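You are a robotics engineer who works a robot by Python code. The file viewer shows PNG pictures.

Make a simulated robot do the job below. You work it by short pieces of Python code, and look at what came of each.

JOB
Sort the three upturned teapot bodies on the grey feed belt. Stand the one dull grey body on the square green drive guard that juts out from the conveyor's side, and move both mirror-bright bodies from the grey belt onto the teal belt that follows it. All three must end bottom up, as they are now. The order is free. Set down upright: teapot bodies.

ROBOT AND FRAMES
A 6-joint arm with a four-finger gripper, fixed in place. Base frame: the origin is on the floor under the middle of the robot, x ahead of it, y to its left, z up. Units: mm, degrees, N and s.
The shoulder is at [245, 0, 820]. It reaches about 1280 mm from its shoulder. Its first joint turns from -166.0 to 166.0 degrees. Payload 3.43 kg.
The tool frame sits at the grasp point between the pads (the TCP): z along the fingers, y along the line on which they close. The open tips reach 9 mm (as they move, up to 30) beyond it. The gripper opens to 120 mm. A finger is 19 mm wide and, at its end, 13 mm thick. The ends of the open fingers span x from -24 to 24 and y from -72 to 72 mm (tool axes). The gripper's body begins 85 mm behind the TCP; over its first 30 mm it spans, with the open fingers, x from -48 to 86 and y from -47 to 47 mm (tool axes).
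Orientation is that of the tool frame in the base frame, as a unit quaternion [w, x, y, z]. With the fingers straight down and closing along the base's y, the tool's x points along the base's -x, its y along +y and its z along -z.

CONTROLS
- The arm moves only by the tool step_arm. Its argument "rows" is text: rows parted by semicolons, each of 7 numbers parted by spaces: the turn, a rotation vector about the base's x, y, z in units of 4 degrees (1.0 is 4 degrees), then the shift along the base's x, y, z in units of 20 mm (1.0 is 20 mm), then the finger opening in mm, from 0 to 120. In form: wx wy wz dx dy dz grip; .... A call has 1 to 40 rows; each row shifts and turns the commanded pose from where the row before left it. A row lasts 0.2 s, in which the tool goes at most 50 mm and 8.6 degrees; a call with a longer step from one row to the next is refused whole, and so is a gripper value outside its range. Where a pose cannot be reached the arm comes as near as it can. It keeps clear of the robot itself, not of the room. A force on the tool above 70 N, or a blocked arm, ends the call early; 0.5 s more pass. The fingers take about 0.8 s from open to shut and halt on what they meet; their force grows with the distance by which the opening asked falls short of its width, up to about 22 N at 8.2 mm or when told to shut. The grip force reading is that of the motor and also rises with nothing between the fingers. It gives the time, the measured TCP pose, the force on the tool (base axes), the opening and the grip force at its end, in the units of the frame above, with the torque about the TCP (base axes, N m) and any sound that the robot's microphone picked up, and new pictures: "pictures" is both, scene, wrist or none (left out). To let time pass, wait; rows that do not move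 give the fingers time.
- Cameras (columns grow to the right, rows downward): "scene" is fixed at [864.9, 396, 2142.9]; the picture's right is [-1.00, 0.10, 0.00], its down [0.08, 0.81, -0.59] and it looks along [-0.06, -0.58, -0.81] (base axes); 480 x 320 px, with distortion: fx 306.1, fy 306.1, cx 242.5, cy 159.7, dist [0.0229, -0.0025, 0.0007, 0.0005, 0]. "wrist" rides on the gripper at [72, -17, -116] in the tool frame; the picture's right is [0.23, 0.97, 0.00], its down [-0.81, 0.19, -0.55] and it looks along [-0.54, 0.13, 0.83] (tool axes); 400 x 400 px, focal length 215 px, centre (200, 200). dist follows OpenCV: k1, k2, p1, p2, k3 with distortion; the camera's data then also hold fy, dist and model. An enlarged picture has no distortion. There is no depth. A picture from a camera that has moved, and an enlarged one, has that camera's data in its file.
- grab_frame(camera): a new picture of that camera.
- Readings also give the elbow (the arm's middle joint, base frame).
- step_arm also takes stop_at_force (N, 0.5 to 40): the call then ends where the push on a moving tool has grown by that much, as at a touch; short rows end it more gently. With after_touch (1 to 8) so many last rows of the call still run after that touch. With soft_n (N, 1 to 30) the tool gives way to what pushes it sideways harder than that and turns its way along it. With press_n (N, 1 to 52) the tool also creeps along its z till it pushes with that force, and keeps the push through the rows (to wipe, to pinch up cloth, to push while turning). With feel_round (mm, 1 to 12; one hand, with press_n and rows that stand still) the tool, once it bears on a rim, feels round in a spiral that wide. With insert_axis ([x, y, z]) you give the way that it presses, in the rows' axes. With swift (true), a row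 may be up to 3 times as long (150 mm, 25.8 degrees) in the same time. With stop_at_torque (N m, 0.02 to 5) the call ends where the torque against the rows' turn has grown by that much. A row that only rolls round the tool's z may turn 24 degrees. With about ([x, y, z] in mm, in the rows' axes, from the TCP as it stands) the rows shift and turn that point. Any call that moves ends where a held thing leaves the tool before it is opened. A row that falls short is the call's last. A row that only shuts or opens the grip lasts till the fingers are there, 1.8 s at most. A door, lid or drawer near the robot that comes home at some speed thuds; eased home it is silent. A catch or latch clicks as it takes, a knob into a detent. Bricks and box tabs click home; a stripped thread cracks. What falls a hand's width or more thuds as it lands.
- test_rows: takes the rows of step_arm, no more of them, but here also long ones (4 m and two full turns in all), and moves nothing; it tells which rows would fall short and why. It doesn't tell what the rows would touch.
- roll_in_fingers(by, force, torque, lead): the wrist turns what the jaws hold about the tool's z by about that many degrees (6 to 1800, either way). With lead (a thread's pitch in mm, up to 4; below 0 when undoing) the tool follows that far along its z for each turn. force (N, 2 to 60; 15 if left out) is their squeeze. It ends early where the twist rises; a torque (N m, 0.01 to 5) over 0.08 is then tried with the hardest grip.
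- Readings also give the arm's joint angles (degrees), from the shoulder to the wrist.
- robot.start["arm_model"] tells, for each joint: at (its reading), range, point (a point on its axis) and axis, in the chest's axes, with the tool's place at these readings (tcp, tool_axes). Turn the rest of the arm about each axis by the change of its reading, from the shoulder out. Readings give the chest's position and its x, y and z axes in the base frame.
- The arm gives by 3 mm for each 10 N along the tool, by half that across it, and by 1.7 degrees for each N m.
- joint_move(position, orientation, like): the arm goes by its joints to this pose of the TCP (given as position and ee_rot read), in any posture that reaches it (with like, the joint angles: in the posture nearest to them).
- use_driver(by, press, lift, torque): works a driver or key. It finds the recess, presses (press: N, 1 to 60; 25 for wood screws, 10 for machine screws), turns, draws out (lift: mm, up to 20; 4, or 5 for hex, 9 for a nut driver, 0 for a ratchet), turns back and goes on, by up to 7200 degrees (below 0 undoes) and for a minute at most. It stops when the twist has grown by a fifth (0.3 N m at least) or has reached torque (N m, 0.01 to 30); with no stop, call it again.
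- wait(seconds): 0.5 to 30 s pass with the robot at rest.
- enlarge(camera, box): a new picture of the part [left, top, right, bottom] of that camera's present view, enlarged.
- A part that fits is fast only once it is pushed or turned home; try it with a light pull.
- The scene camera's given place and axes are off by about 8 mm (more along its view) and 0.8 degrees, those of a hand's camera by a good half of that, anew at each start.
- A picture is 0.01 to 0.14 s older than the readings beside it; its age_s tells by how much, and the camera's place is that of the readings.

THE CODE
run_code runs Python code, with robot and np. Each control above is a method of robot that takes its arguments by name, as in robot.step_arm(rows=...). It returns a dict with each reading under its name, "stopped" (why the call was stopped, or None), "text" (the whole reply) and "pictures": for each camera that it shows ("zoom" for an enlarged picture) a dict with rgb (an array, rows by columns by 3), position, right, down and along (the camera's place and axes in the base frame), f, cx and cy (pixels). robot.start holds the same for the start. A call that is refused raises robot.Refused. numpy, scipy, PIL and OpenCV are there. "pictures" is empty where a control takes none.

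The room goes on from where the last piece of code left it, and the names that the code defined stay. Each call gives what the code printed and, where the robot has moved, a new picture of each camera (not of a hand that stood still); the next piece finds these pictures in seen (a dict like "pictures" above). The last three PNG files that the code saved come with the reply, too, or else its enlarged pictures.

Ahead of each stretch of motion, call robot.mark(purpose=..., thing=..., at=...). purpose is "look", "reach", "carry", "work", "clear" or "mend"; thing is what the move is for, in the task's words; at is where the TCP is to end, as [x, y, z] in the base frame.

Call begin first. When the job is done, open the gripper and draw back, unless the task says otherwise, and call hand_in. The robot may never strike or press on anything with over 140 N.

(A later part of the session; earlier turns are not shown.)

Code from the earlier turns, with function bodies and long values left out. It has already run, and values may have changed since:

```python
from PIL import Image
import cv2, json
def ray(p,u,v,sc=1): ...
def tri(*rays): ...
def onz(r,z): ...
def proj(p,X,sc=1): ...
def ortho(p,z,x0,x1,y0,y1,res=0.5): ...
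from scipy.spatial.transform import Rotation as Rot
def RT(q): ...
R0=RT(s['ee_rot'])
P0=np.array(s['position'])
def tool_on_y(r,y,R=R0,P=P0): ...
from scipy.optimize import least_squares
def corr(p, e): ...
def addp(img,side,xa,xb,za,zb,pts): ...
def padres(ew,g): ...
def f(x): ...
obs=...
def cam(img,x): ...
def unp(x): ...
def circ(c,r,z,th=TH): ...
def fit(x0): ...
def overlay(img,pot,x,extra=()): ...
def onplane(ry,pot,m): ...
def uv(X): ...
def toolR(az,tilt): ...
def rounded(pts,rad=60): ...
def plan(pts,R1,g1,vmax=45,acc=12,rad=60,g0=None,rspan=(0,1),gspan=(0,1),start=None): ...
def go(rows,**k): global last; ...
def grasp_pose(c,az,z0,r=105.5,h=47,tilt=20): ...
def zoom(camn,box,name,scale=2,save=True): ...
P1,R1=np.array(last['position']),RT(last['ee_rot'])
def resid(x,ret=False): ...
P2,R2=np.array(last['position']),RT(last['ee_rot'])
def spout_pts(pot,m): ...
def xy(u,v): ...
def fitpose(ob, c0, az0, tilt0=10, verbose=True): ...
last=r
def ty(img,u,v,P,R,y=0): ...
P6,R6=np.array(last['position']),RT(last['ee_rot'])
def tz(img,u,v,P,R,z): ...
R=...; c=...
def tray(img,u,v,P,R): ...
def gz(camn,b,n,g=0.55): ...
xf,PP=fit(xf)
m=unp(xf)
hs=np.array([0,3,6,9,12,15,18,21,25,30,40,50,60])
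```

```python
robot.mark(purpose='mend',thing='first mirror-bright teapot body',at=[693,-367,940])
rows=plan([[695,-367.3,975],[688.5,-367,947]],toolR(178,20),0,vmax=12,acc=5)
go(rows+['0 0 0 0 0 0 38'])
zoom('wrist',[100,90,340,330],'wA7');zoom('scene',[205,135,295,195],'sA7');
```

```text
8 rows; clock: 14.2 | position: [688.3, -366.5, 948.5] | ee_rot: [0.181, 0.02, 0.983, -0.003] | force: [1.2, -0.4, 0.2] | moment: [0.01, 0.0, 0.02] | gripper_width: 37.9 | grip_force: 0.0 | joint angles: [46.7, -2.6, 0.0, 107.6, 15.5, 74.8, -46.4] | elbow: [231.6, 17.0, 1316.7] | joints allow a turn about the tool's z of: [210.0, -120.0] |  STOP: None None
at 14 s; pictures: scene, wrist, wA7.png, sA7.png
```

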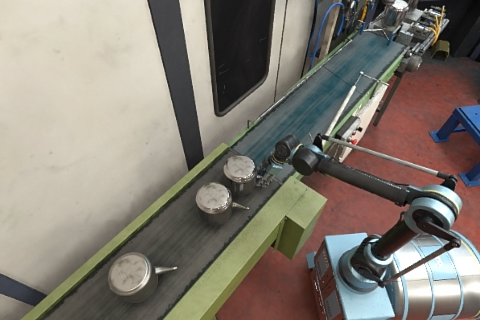

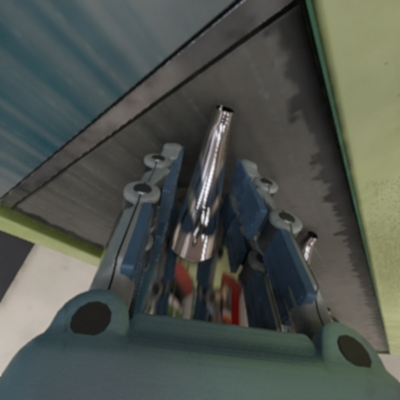

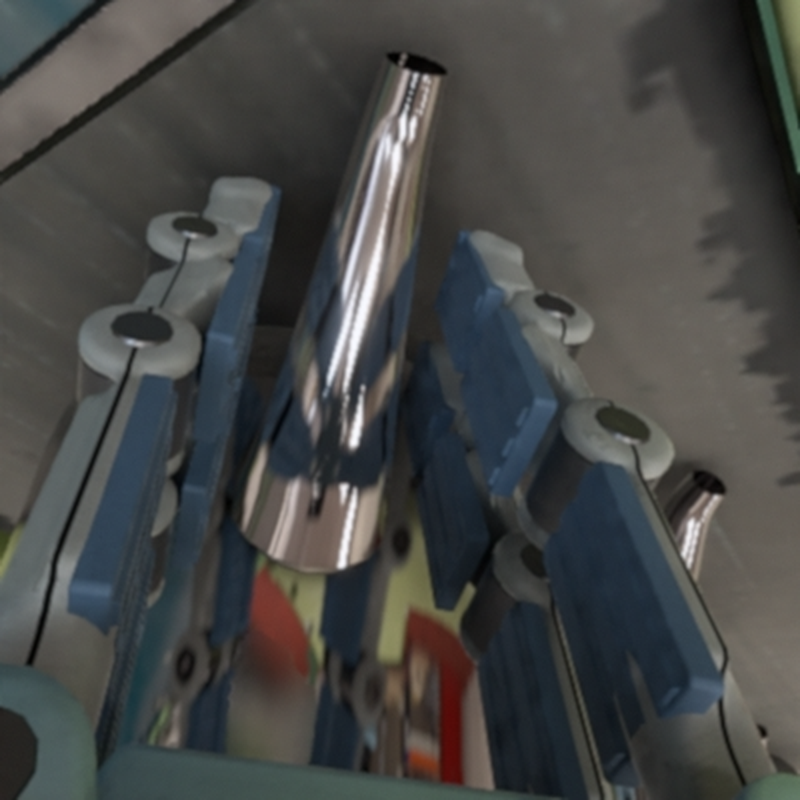

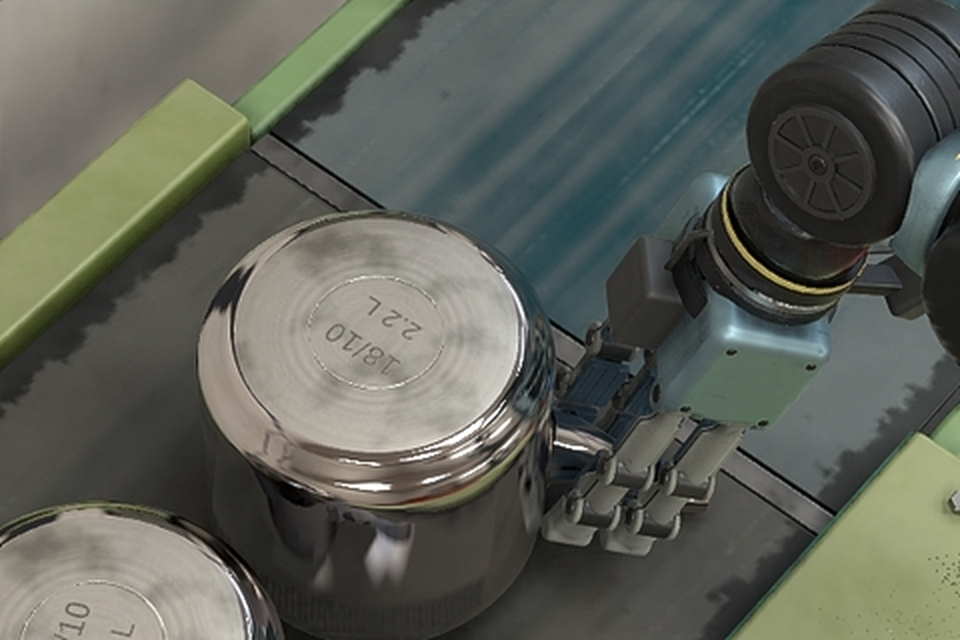

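```python
def fitlevel(ob,c0,az0,z0):
    def f(q):
        c=np.r_[q[:2],z0];R=Rot.from_euler('z',q[2],degrees=True).as_matrix();r=[]
        for img,o_ in ob.items():
            p=cam(img,xf);w=2 if img[0]=='w' else 1
            for k,pp in o_.items():
                for u,v in pp:
                    a,d=ray(p,u,v,2);ry=(R.T@(a-c),R.T@d)
                    if k in('ring','disc'): r.append(np.linalg.norm(onz(ry,m['H'])[:2])-m[{'ring':'Ri','disc':'Rd'}[k]])
                    elif k=='rim': r.append(w*(np.linalg.norm(np.cross(circ((0,0),m['Rr']-m['rf'],m['hf'])-ry[0],ry[1]),axis=1).min()-m['rf']))
                    elif k=='side':
                        dd=ry[1][:2]/np.linalg.norm(ry[1][:2]);r.append(abs(dd[0]*ry[0][1]-dd[1]*ry[0][0])-m['R'])
                    elif k=='rootside':
                        X=ry[0]+ry[1]*(73-ry[0][0])/ry[1][0];r.append(w*(abs(X[1])-16.5))
                    else: r+=list(np.cross(np.array([m['rt'],0,m['ht']])-ry[0],ry[1])*w)
        return np.array(r)
    o=least_squares(f,np.r_[c0,az0],loss='soft_l1');print('level fit',o.x,'res',o.fun.round(1));return o.x
qA=fitlevel({'sA7':dict(ring=[(308,331),(377,274),(445,331),(376,388)],disc=[(231,330),(378,215),(524,335),(372,453)],tip=[(714,492)]),'wA7':dict(tip=[(416,63)],rim=[(270,325)])},[792,-371],178,900.5)
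GR,GH,GT=99.8,39,15
PA,RA=grasp_pose(qA[:2],qA[2],900.5,r=GR,h=GH,tilt=GT);print(PA)
robot.mark(purpose='mend',thing='first mirror-bright teapot body',at=PA.round(0).tolist())
go(plan([PA],RA,38,vmax=4,acc=2))
zoom('wrist',[100,90,340,330],'wA8');zoom('scene',[220,145,295,195],'sA8');
```

```text
level fit [ 793.11 -369.34  178.56] res [-0.1  0.5 -0.2  0.1  0.5  0.3  1.3  0.6  1.1 -3.  -1.7 -0.3  1.3 -0.
 -0.1]
[ 693.34 -366.83  939.5 ]
5 rows; clock: 15.7 | position: [694.9, -366.5, 939.9] | ee_rot: [0.13, 0.013, 0.991, -0.005] | force: [-1.7, -0.6, 1.0] | moment: [-0.03, 0.01, -0.05] | gripper_width: 37.9 | grip_force: 0.3 | joint angles: [44.3, -0.1, 0.0, 107.8, 10.6, 78.3, -43.9] | elbow: [245.1, 3.1, 1318.6] | joints allow a turn about the tool's z of: [210.0, -130.0] |  STOP: None None
at 16 s; pictures: scene, wrist, wA8.png, sA8.png
```

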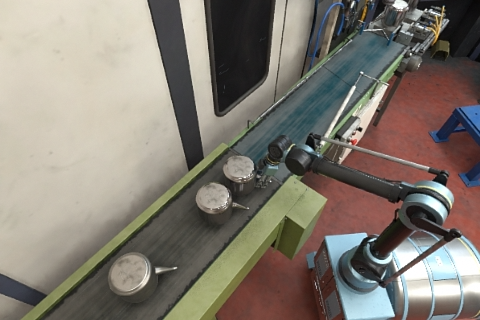

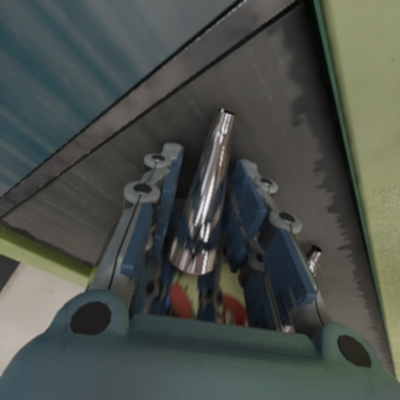

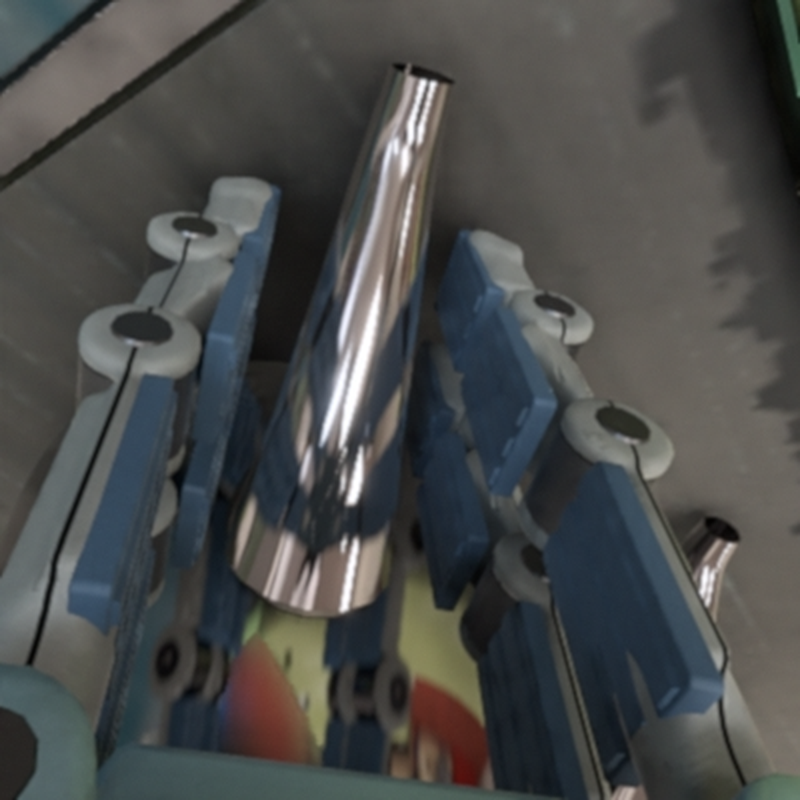

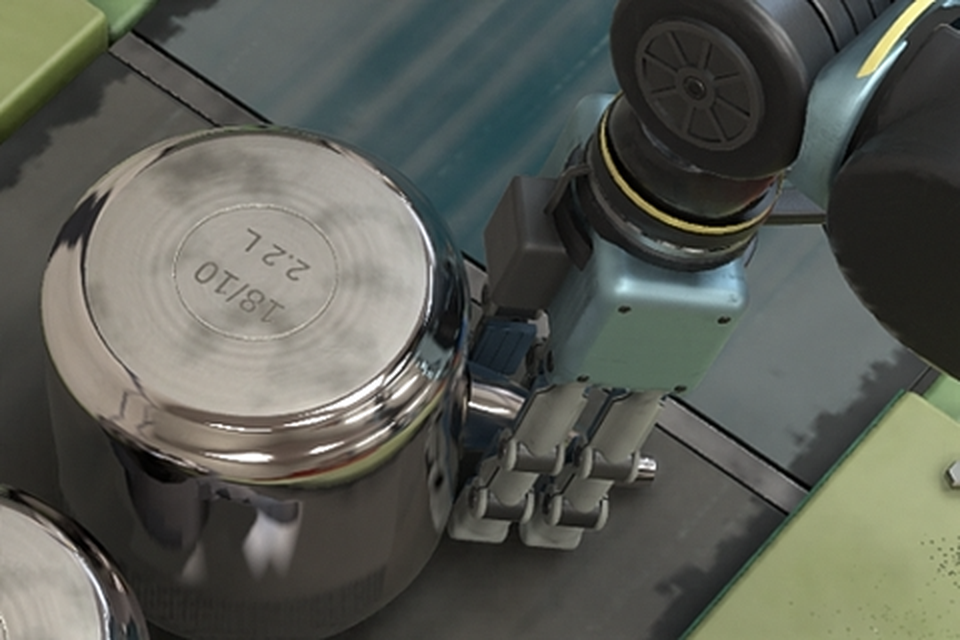

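```python
qA=fitlevel({'sA8':dict(ring=[(174,271),(257,204),(337,271),(255,340)],disc=[(82,270),(258,134),(432,272),(252,417)],tip=[(654,469)]),'wA8':dict(tip=[(423,73)],rim=[(268,361)])},[792,-371],178,900.5)
go(['0 0 0 0 0 0 0','0 0 0 0 0 0 0'])
PgA,RgA=np.array(last['position']),RT(last['ee_rot'])
zoom('wrist',[100,90,340,330],'wA9');zoom('scene',[205,135,295,195],'sA9',save=False)
DA,RDA=grasp_pose(xy(260,295),170,900.5,r=GR,h=GH,tilt=GT)
robot.mark(purpose='carry',thing='first mirror-bright teapot body',at=DA.round(0).tolist())
go(plan([PgA+[0,0,28]],RgA,0,vmax=8,acc=3))
zoom('wrist',[100,90,340,330],'wA10');zoom('scene',[205,135,295,195],'sA10');
```

```text
level fit [ 794.38 -368.24  178.54] res [ 0.   0.3 -0.8 -0.   0.5 -0.3  0.8 -0.  -0.1 -0.3 -0.2  0.1 -0.2  0.
 -0.3]
2 rows; clock: 16.5 | position: [694.9, -366.4, 939.8] | ee_rot: [0.128, 0.013, 0.992, -0.003] | force: [-0.3, -0.4, 0.1] | mean force: [-1.76, 0.28, 0.3] | moment: [0.07, 0.1, 0.06] | gripper_width: 19.9 | grip_force: 21.7 | joint angles: [44.3, -0.1, 0.0, 107.8, 10.6, 78.5, -44.0] | elbow: [244.3, -1.5, 1317.2] | joints allow a turn about the tool's z of: [210.0, -130.0] |  STOP: None None
6 rows; clock: 18.3 | position: [696.2, -366.4, 968.6] | ee_rot: [0.127, 0.014, 0.992, -0.001] | force: [0.0, -0.3, -4.1] | moment: [0.04, 0.36, 0.01] | gripper_width: 19.9 | grip_force: 22.1 | joint angles: [44.4, -0.8, 0.0, 103.9, 10.7, 78.9, -43.9] | elbow: [240.3, 6.4, 1319.0] | joints allow a turn about the tool's z of: [210.0, -130.0] |  STOP: None None
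at 18 s; pictures: scene, wrist, wA9.png, wA10.png, sA10.png
```

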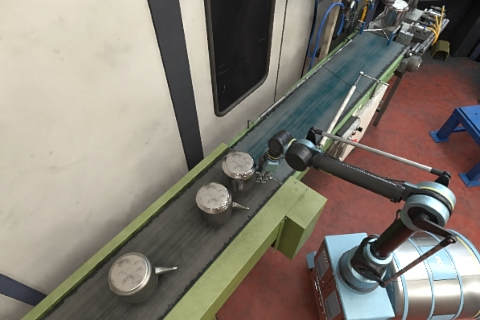

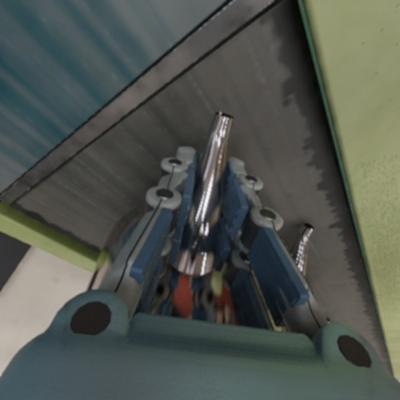

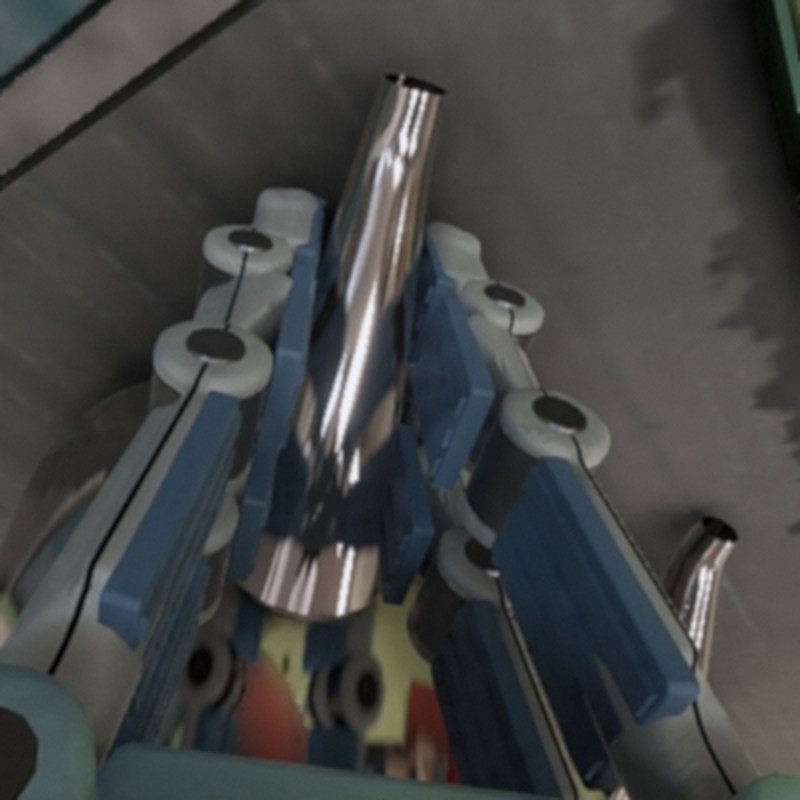

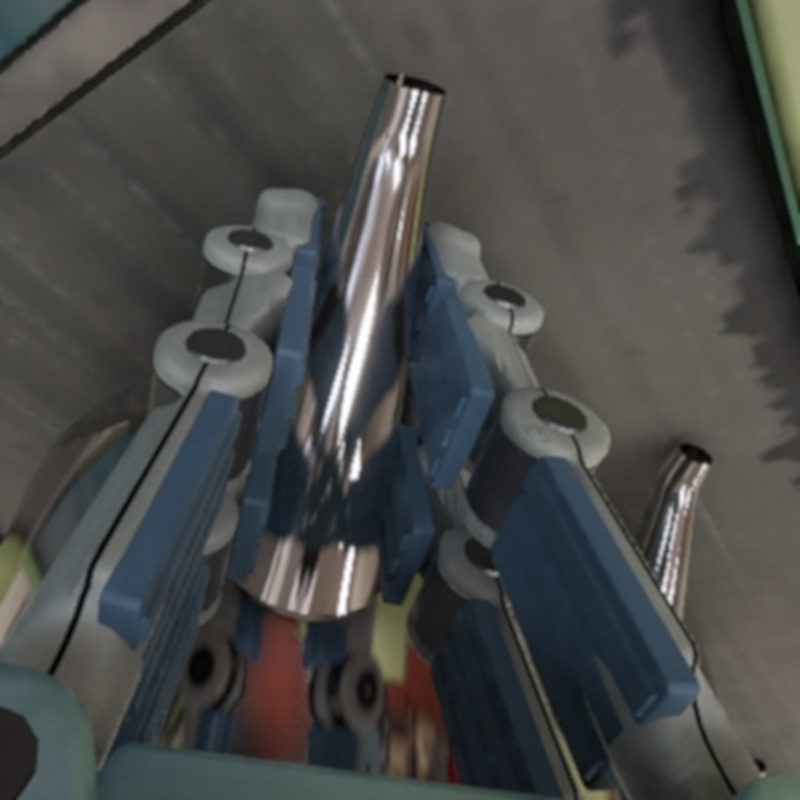

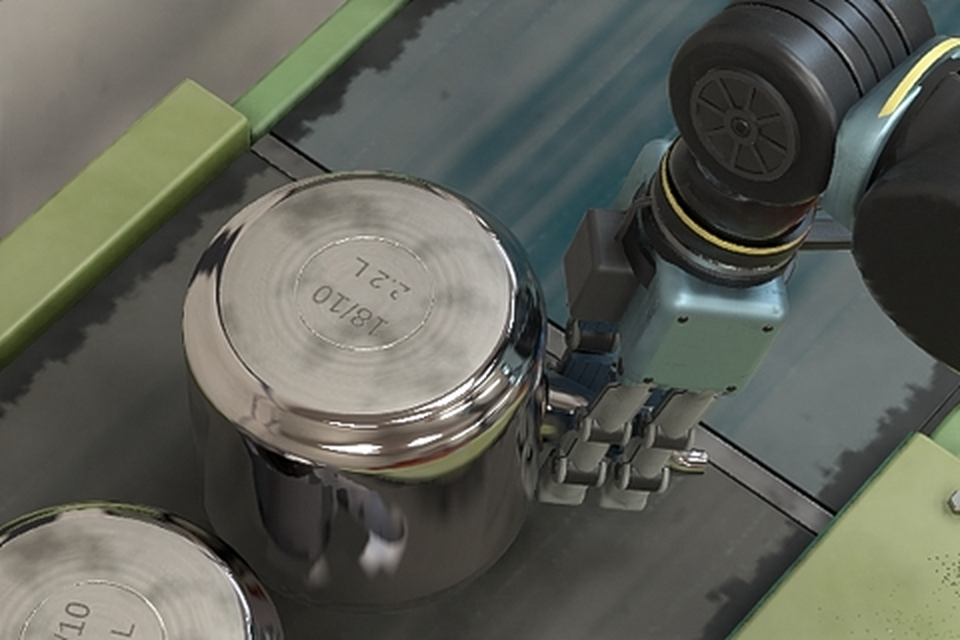

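```python
DA,RDA=grasp_pose(xy(280,290),192,901.5,r=GR,h=GH,tilt=GT-0.3)
robot.mark(purpose='carry',thing='first mirror-bright teapot body',at=DA.round(0).tolist())
Pn=np.array(last['position'])
mid=Pn+(DA-Pn)*0.2;mid[2]=985
rows=plan([mid,DA+[0,0,45],DA+[0,0,5]],RDA,0,vmax=32,acc=6,rad=45,rspan=(0,0.85))
rows+=['0 0 0 0 0 -0.125 0','0 0 0 0 0 -0.075 0','0 0 0 0 0 -0.05 0']
print(DA,robot.test_rows(rows=';'.join(rows))['text'])
go(rows)
zoom('wrist',[100,90,340,330],'wA11');zoom('scene',[260,60,380,170],'sA11');
```

```text
[ 386.33 -743.86  940.5 ] every row is in reach
25 rows; clock: 23.8 | position: [385.0, -744.6, 940.9] | ee_rot: [0.131, -0.103, 0.986, 0.011] | force: [0.4, 0.9, -3.9] | moment: [-0.06, 0.37, 0.0] | gripper_width: 19.9 | grip_force: 21.9 | joint angles: [85.4, 26.9, 0.0, 101.1, 15.8, 91.5, -97.1] | elbow: [261.6, -226.9, 1263.0] | joints allow a turn about the tool's z of: [260.0, -70.0] |  STOP: None None
at 24 s; pictures: scene, wrist, wA11.png, sA11.png
```

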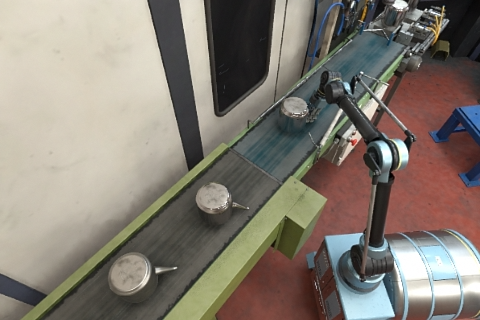

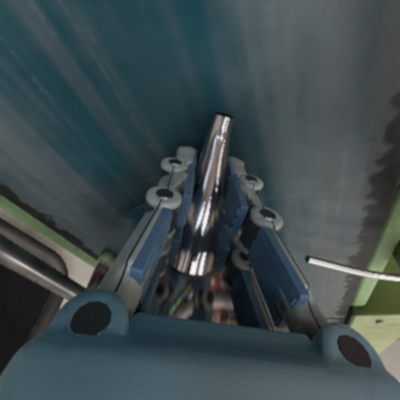

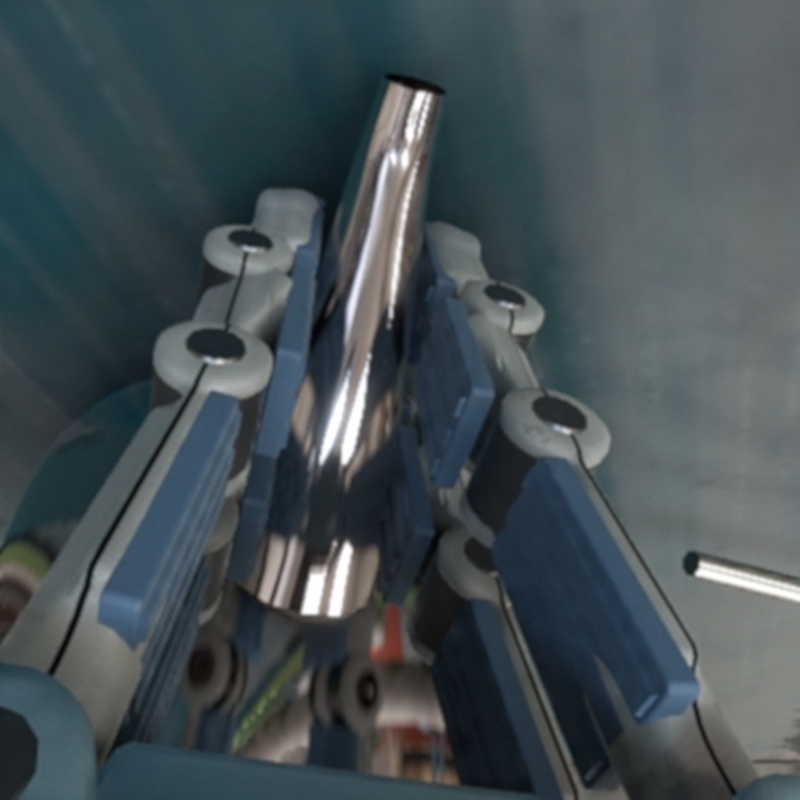

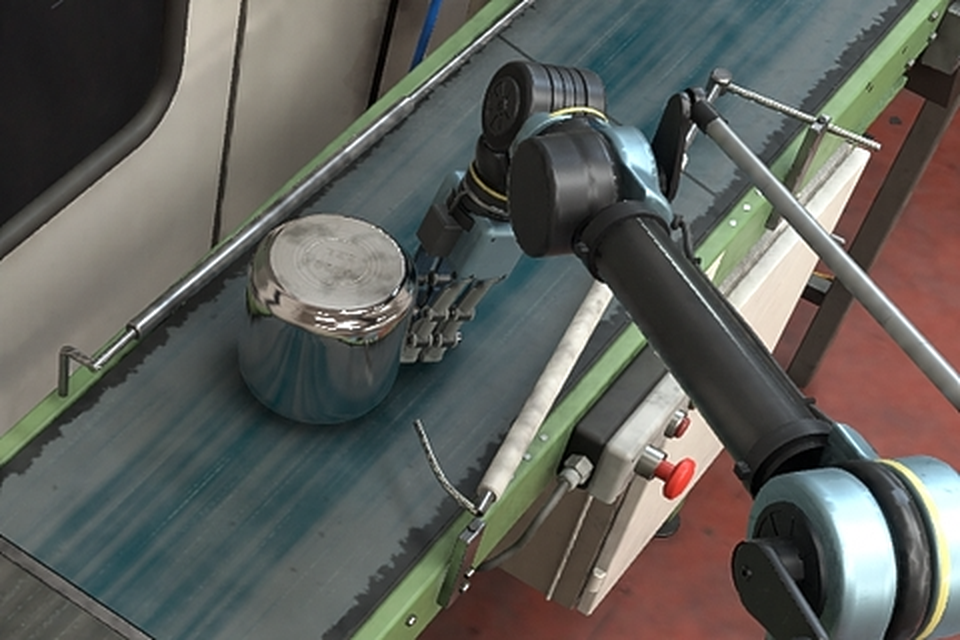

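```python
X,e=tri(ray(cam('sT2',xf),752,260,2),ray(cam('wA11',xf),691,563,2));print('wire tip',X,uv(X),e)
go(['0 0 0 0 0 -0.05 0']*7,stop_at_force=3)
```

```text
wire tip [ 409.8  -632.53  937.12] [267.87 173.57] [0.19462517538121749, 0.19462517538139568]
7 rows; clock: 25.1 | position: [384.3, -744.4, 939.4] | ee_rot: [0.132, -0.103, 0.986, 0.011] | force: [0.3, 0.7, -3.3] | moment: [-0.04, 0.35, 0.04] | gripper_width: 19.9 | grip_force: 22.1 | joint angles: [85.3, 26.8, 0.0, 101.3, 15.9, 91.6, -97.1] | elbow: [263.7, -224.1, 1263.9] | joints allow a turn about the tool's z of: [260.0, -70.0] |  STOP: stopped in row 4: the force on the tool changed by as much as was asked; the commanded pose now lies on the row's line, as far along as the tool got None
at 25 s; pictures: scene, wrist
```

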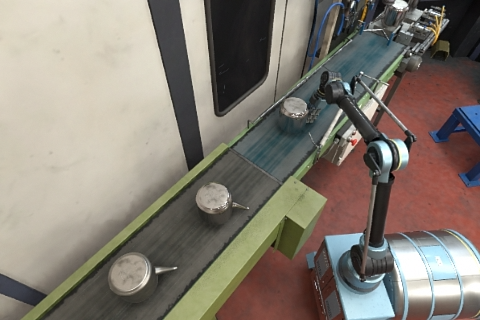

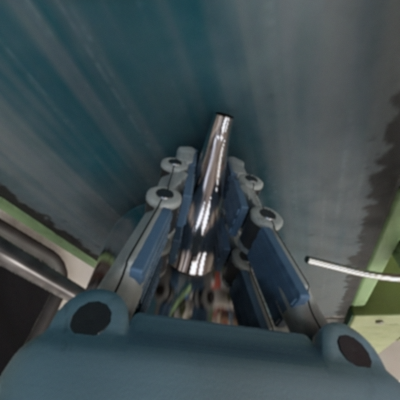

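```python
Pn,Rn=np.array(last['position']),RT(last['ee_rot'])
def back(az,ang=25):
    return -toolR(az,ang)[:,2]
up=Pn+back(192,18)*180
robot.mark(purpose='clear',thing='first mirror-bright teapot body',at=up.round(0).tolist())
go(['0 0 0 0 0 -0.07 0','0 0 0 0 0 0 24','0 0 0 0 0 0 52'])
zoom('wrist',[100,90,340,330],'wA12')
PB,RB=grasp_pose((m['Bx'],m['By']),m['Ba'],900.5,r=GR,h=GH,tilt=GT)
robot.mark(purpose='reach',thing='second mirror-bright teapot body',at=PB.round(0).tolist())
rows=plan([up,PB+back(m['Ba'])*165,PB+back(m['Ba'])*60],RB,52,vmax=45,acc=10,rad=70,rspan=(0.15,0.85))
go(rows)
zoom('wrist',[110,110,330,330],'wB1');zoom('scene',[180,177,260,230],'B1');
```

```text
3 rows; clock: 26.3 | position: [384.3, -744.0, 938.5] | ee_rot: [0.13, -0.103, 0.986, 0.012] | force: [-0.2, -1.1, -0.2] | mean force: [0.34, 0.32, 0.05] | moment: [-0.01, 0.01, 0.01] | gripper_width: 51.8 | grip_force: 0.1 | joint angles: [85.3, 26.9, 0.0, 101.4, 15.7, 91.6, -97.0] | elbow: [264.3, -226.8, 1265.2] | joints allow a turn about the tool's z of: [260.0, -70.0] |  STOP: None None
25 rows; clock: 31.6 | position: [788.2, -231.5, 992.6] | ee_rot: [0.131, -0.004, 0.991, 0.0] | force: [0.2, 0.5, 0.1] | moment: [0.04, -0.01, 0.0] | gripper_width: 51.8 | grip_force: 0.1 | joint angles: [26.5, -1.8, 0.0, 100.7, 7.2, 75.9, -27.9] | elbow: [232.1, 7.5, 1318.7] | joints allow a turn about the tool's z of: [200.0, -140.0] |  STOP: None None
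at 32 s; pictures: scene, wrist, wA12.png, wB1.png, B1.png
```

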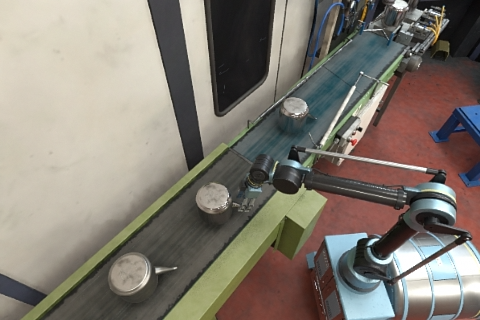

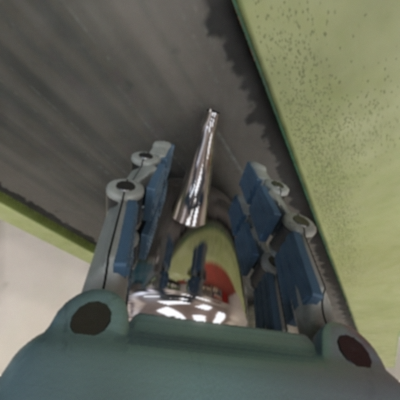

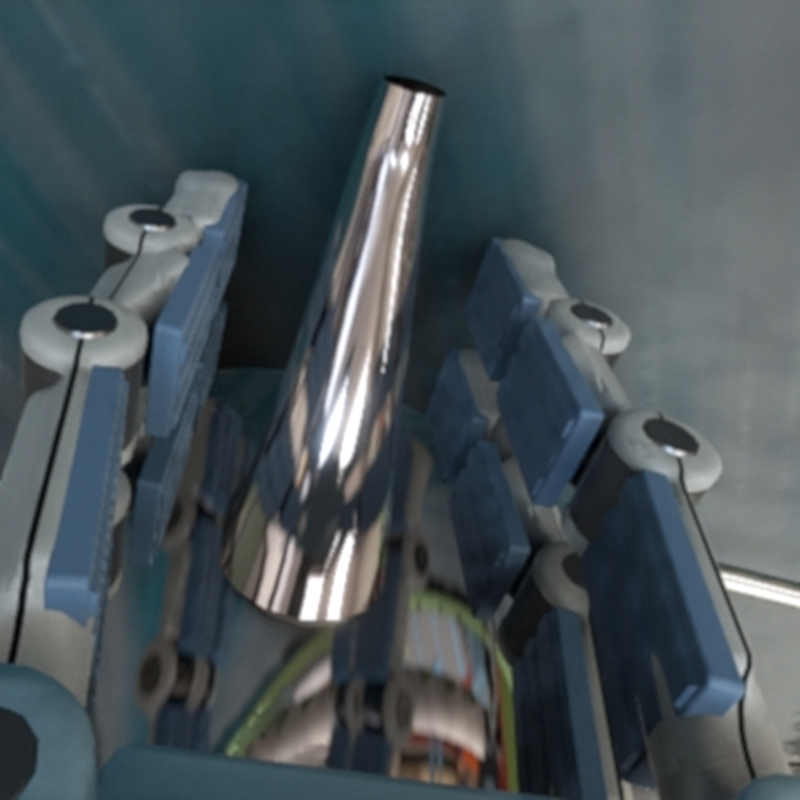

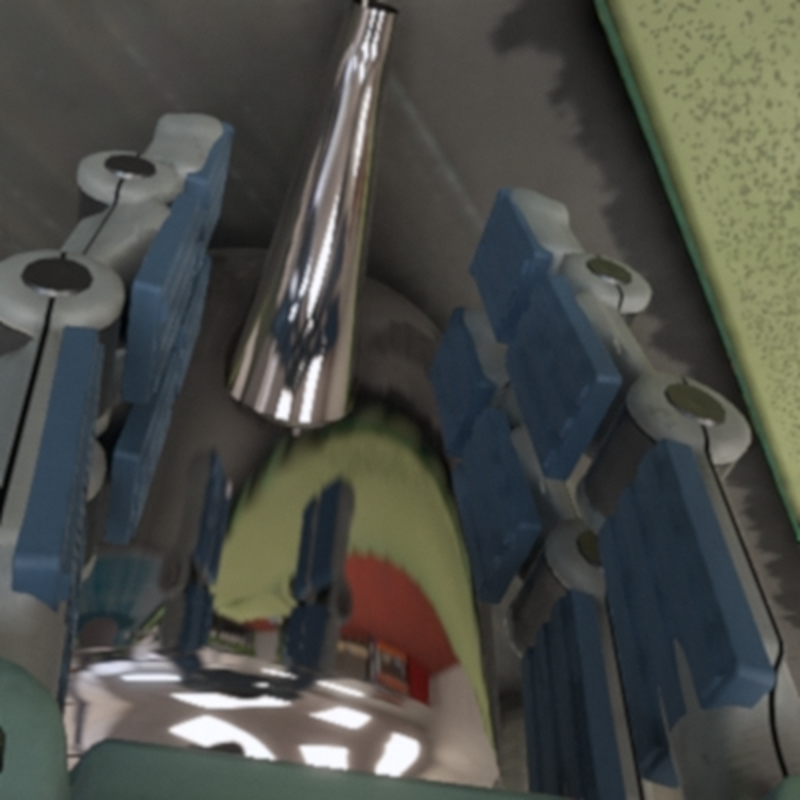

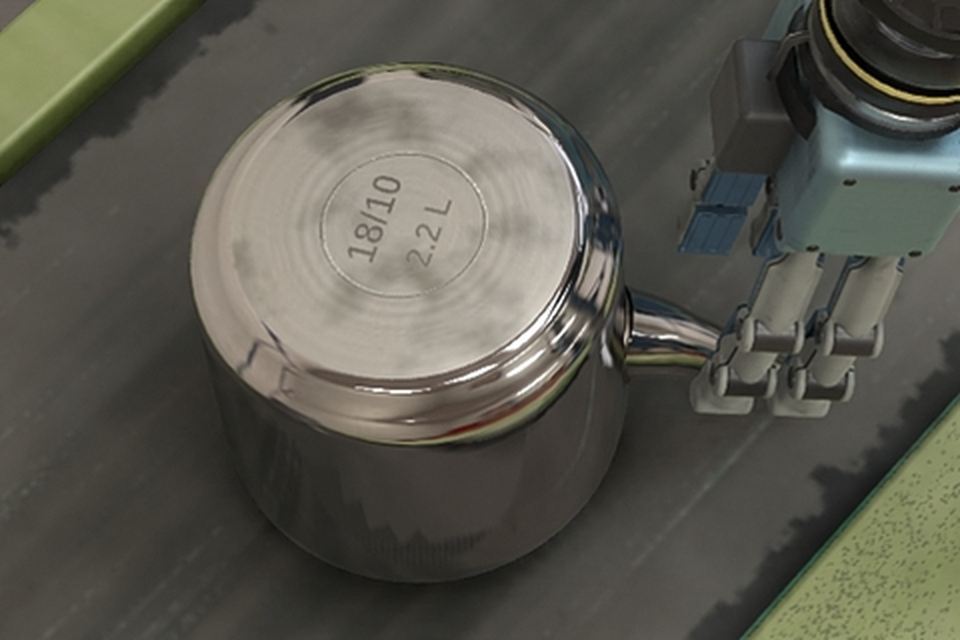

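```python
qB=fitlevel({'B1':dict(ring=[(321,230),(407,152),(487,222),(400,297)]),'wB1':dict(tip=[(376,4)],rim=[(240,247),(400,295)],rootside=[(229,385),(352,408)]),'wB6':dict(tip=[(559,96)])},[913,-233],180,900.5)
# the same measure at the grip that held, for reference
qref=fitlevel({'sA8':dict(ring=[(174,271),(257,204),(337,271),(255,340)]),'wA8':dict(tip=[(423,73)],rim=[(268,361)],rootside=[(234,550),(391,570)])},[792,-371],178,900.5)
print('held grip: r',np.linalg.norm(PgA[:2]-qref[:2]),'z',PgA[2])
```

```text
level fit [ 913.39 -232.6   180.44] res [-0.2 -0.3 -0.   0.1 -0.2 -0.1  0.1  1.2 -0.2 -2.5 -1.3  0.2  0.3 -0.4]
level fit [ 794.45 -367.93  178.58] res [-0.   0.6 -0.7 -0.3  0.4 -0.4 -0.1 -0.1 -2.3 -0.1]
held grip: r 99.56359082303787 z 939.8
at 32 s; pictures: none, as the robot has not moved
```

```python
def descend_and_close(q,z0=900.5,r=99.0):
    P,R=grasp_pose(q[:2],q[2],z0,r=r,h=GH,tilt=GT)
    go(plan([P+back(q[2],45)*1.5],R,44,g0=52,vmax=16,acc=5))
    e=P-np.array(last['position']);print('left',e)
    w=np.degrees(Rot.from_matrix(R@RT(last['ee_rot']).T).as_rotvec())
    assert np.linalg.norm(e)<7 and np.linalg.norm(last['force'])<8
    go(['%.3f %.3f %.3f %.3f %.3f %.3f 38'%(*(w/4),*(e/20)),'0 0 0 0 0 0 30','0 0 0 0 0 0 0','0 0 0 0 0 0 0'])
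    print('error',np.array(last['position'])-P)
    return P,R
PB,RB=descend_and_close(qB)
PgB,RgB=np.array(last['position']),RT(last['ee_rot'])
zoom('wrist',[100,90,340,330],'wB2');zoom('scene',[185,170,275,230],'B2');
```

```text
7 rows; clock: 33.4 | position: [814.3, -234.2, 940.9] | ee_rot: [0.13, -0.004, 0.992, 0.0] | force: [0.4, -0.4, -0.7] | moment: [-0.03, 0.0, 0.01] | gripper_width: 45.5 | grip_force: 0.0 | joint angles: [25.6, 2.6, 0.0, 107.4, 6.9, 75.9, -26.8] | elbow: [262.4, -9.5, 1316.4] | joints allow a turn about the tool's z of: [190.0, -140.0] |  STOP: None None
left [ 0.09  0.84 -1.4 ]
4 rows; clock: 34.7 | position: [813.0, -233.7, 939.2] | ee_rot: [0.127, -0.004, 0.992, 0.002] | force: [-1.6, -0.8, 0.5] | mean force: [-1.28, -0.48, 0.36] | moment: [0.05, 0.05, 0.03] | gripper_width: 19.8 | grip_force: 22.2 | joint angles: [25.6, 2.7, 0.0, 107.5, 7.0, 76.2, -26.9] | elbow: [266.3, -8.9, 1317.9] | joints allow a turn about the tool's z of: [190.0, -140.0] |  STOP: None None
error [-1.39 -0.34 -0.3 ]
at 35 s; pictures: scene, wrist, wB2.png, B2.png
```

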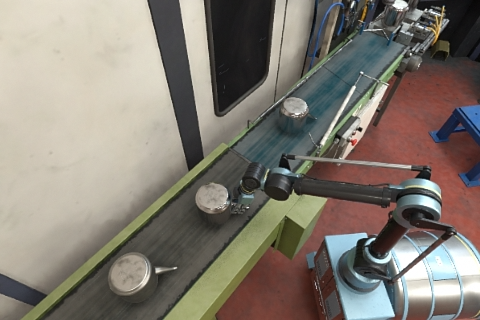

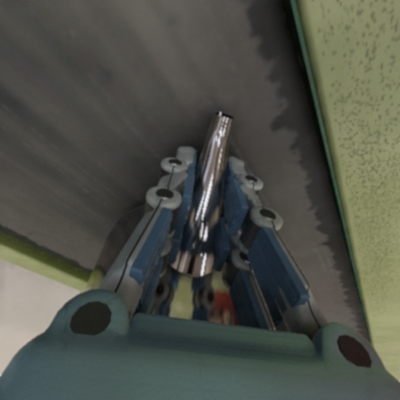

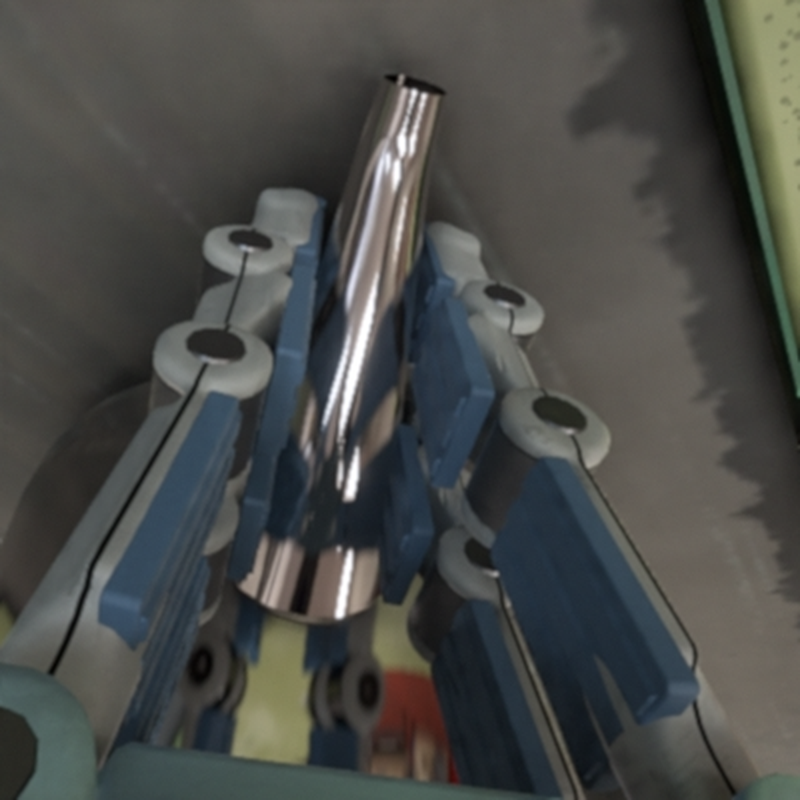

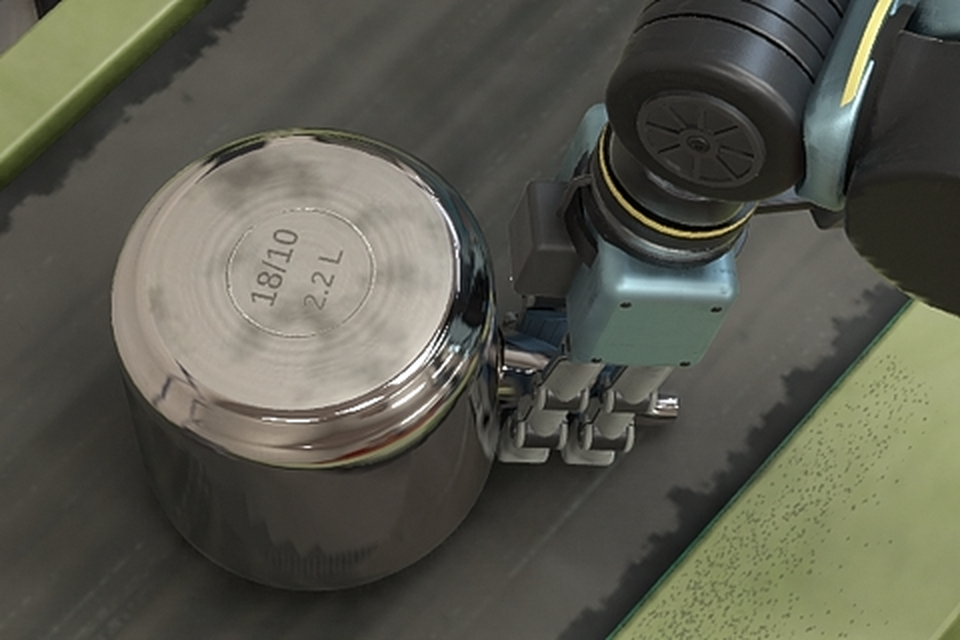

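```python
DB,RDB=grasp_pose(xy(78,280),174,899.3,r=GR,h=GH,tilt=GT)
robot.mark(purpose='carry',thing='second mirror-bright teapot body',at=DB.round(0).tolist())
rows=['0 0 0 0 0 0.1 0']+plan([PgB+[0,0,46],DB+[0,0,46],DB+[0,0,5]],RDB,0,vmax=32,acc=5,rad=40,rspan=(0.1,0.85),start=(PgB+[0,0,2],RgB))
rows+=['0 0 0 0 0 -0.125 0','0 0 0 0 0 -0.075 0','0 0 0 0 0 -0.05 0']
print(DB,robot.test_rows(rows=';'.join(rows))['text'])
go(rows)
zoom('wrist',[100,90,340,330],'wB3');zoom('scene',[215,85,345,185],'sB3');
```

```text
[ 519.81 -562.18  938.3 ] every row is in reach
26 rows; clock: 40.2 | position: [519.5, -562.3, 938.1] | ee_rot: [0.132, 0.053, 0.99, -0.006] | force: [-0.2, 0.3, -4.4] | moment: [0.06, 0.39, -0.01] | gripper_width: 19.8 | grip_force: 22.2 | joint angles: [70.6, 7.9, 0.0, 107.7, 14.6, 83.4, -65.3] | elbow: [267.0, -63.9, 1315.1] | joints allow a turn about the tool's z of: [230.0, -100.0] |  STOP: None None
at 40 s; pictures: scene, wrist, wB3.png, sB3.png
```

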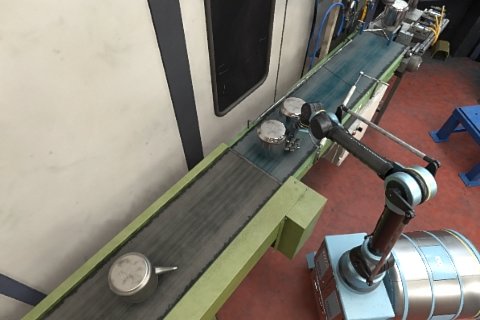

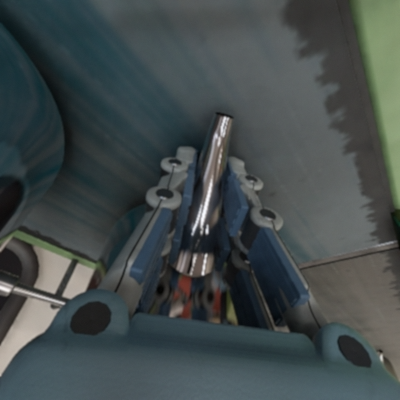

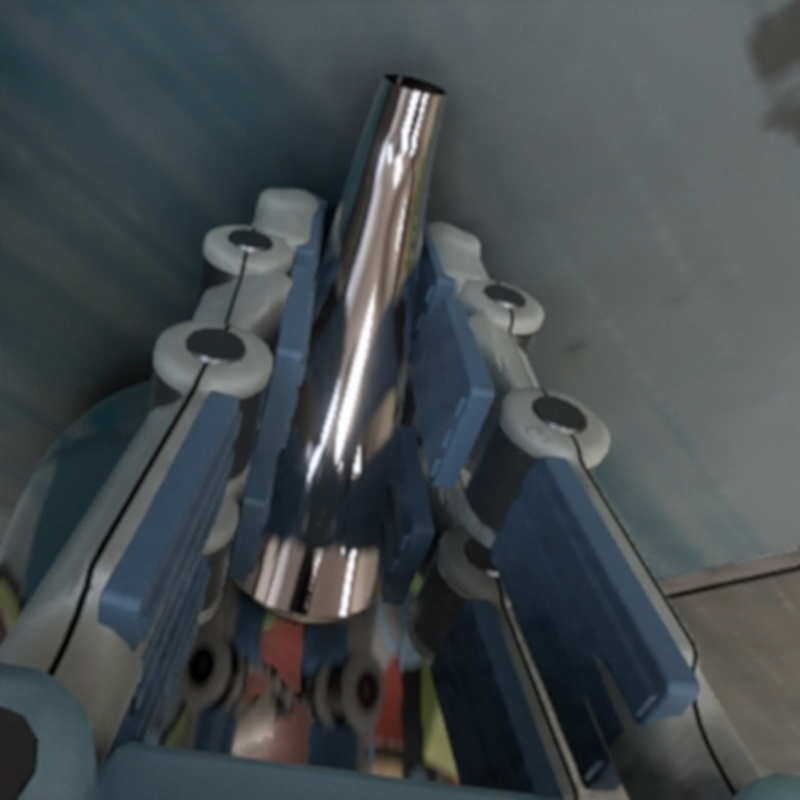

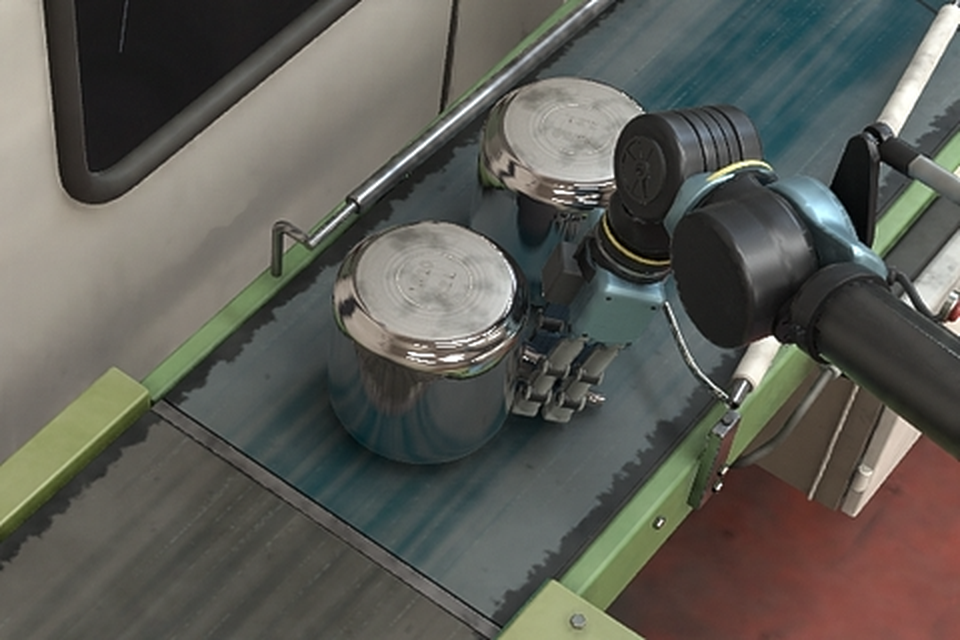

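```python
go(['0 0 0 0 0 -0.05 0']*7,stop_at_force=4.5)
assert last['stopped']
Pn,Rn=np.array(last['position']),RT(last['ee_rot'])
up=Pn+back(174,18)*180
robot.mark(purpose='clear',thing='second mirror-bright teapot body',at=up.round(0).tolist())
go(['0 0 0 0 0 %.2f 24'%(-0.04 if last['force'][2]<-2 else 0),'0 0 0 0 0 0 52'])
PC,RC=grasp_pose((m['Cx'],m['Cy']),m['Ca'],900.5,r=GR,h=GH,tilt=GT)
robot.mark(purpose='reach',thing='dull grey teapot body',at=PC.round(0).tolist())
rows=plan([up,PC+back(m['Ca'])*165,PC+back(m['Ca'])*60],RC,52,vmax=47,acc=10,rad=70,rspan=(0.15,0.85))
t=robot.test_rows(rows=';'.join(rows))['text'];print(t);assert 'every row' in t
go(rows)
zoom('wrist',[100,90,340,330],'wC1');zoom('scene',[100,249,184,305],'C1');zoom('scene',[220,85,340,185],'sB4');
```

```text
7 rows; clock: 41.4 | position: [519.5, -562.1, 938.1] | ee_rot: [0.132, 0.054, 0.99, -0.005] | force: [0.0, 0.6, -3.1] | moment: [0.03, 0.38, 0.01] | gripper_width: 19.8 | grip_force: 21.4 | joint angles: [70.6, 7.9, 0.0, 107.7, 14.6, 83.4, -65.3] | elbow: [267.0, -63.9, 1315.1] | joints allow a turn about the tool's z of: [230.0, -100.0] |  STOP: stopped in row 3: the force on the tool changed by as much as was asked; the commanded pose now lies on the row's line, as far along as the tool got None
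2 rows; clock: 42.3 | position: [519.8, -562.8, 937.7] | ee_rot: [0.135, 0.052, 0.989, -0.006] | force: [0.6, -0.2, 0.4] | moment: [0.03, 0.03, -0.02] | gripper_width: 51.3 | grip_force: 0.0 | joint angles: [70.7, 7.9, 0.0, 107.8, 14.9, 83.2, -65.4] | elbow: [267.0, -63.9, 1315.1] | joints allow a turn about the tool's z of: [230.0, -100.0] |  STOP: None None
every row is in reach
27 rows; clock: 48.1 | position: [1094.8, 5.7, 993.7] | ee_rot: [0.127, -0.151, 0.98, 0.02] | force: [0.9, 0.0, 0.2] | moment: [0.04, -0.02, 0.02] | gripper_width: 51.3 | grip_force: 0.2 | joint angles: [1.0, 28.0, 0.0, 92.3, 4.9, 75.2, -19.3] | elbow: [478.4, -6.6, 1258.2] | joints allow a turn about the tool's z of: [190.0, -150.0] |  STOP: None None
at 48 s; pictures: scene, wrist, wC1.png, C1.png, sB4.png
```

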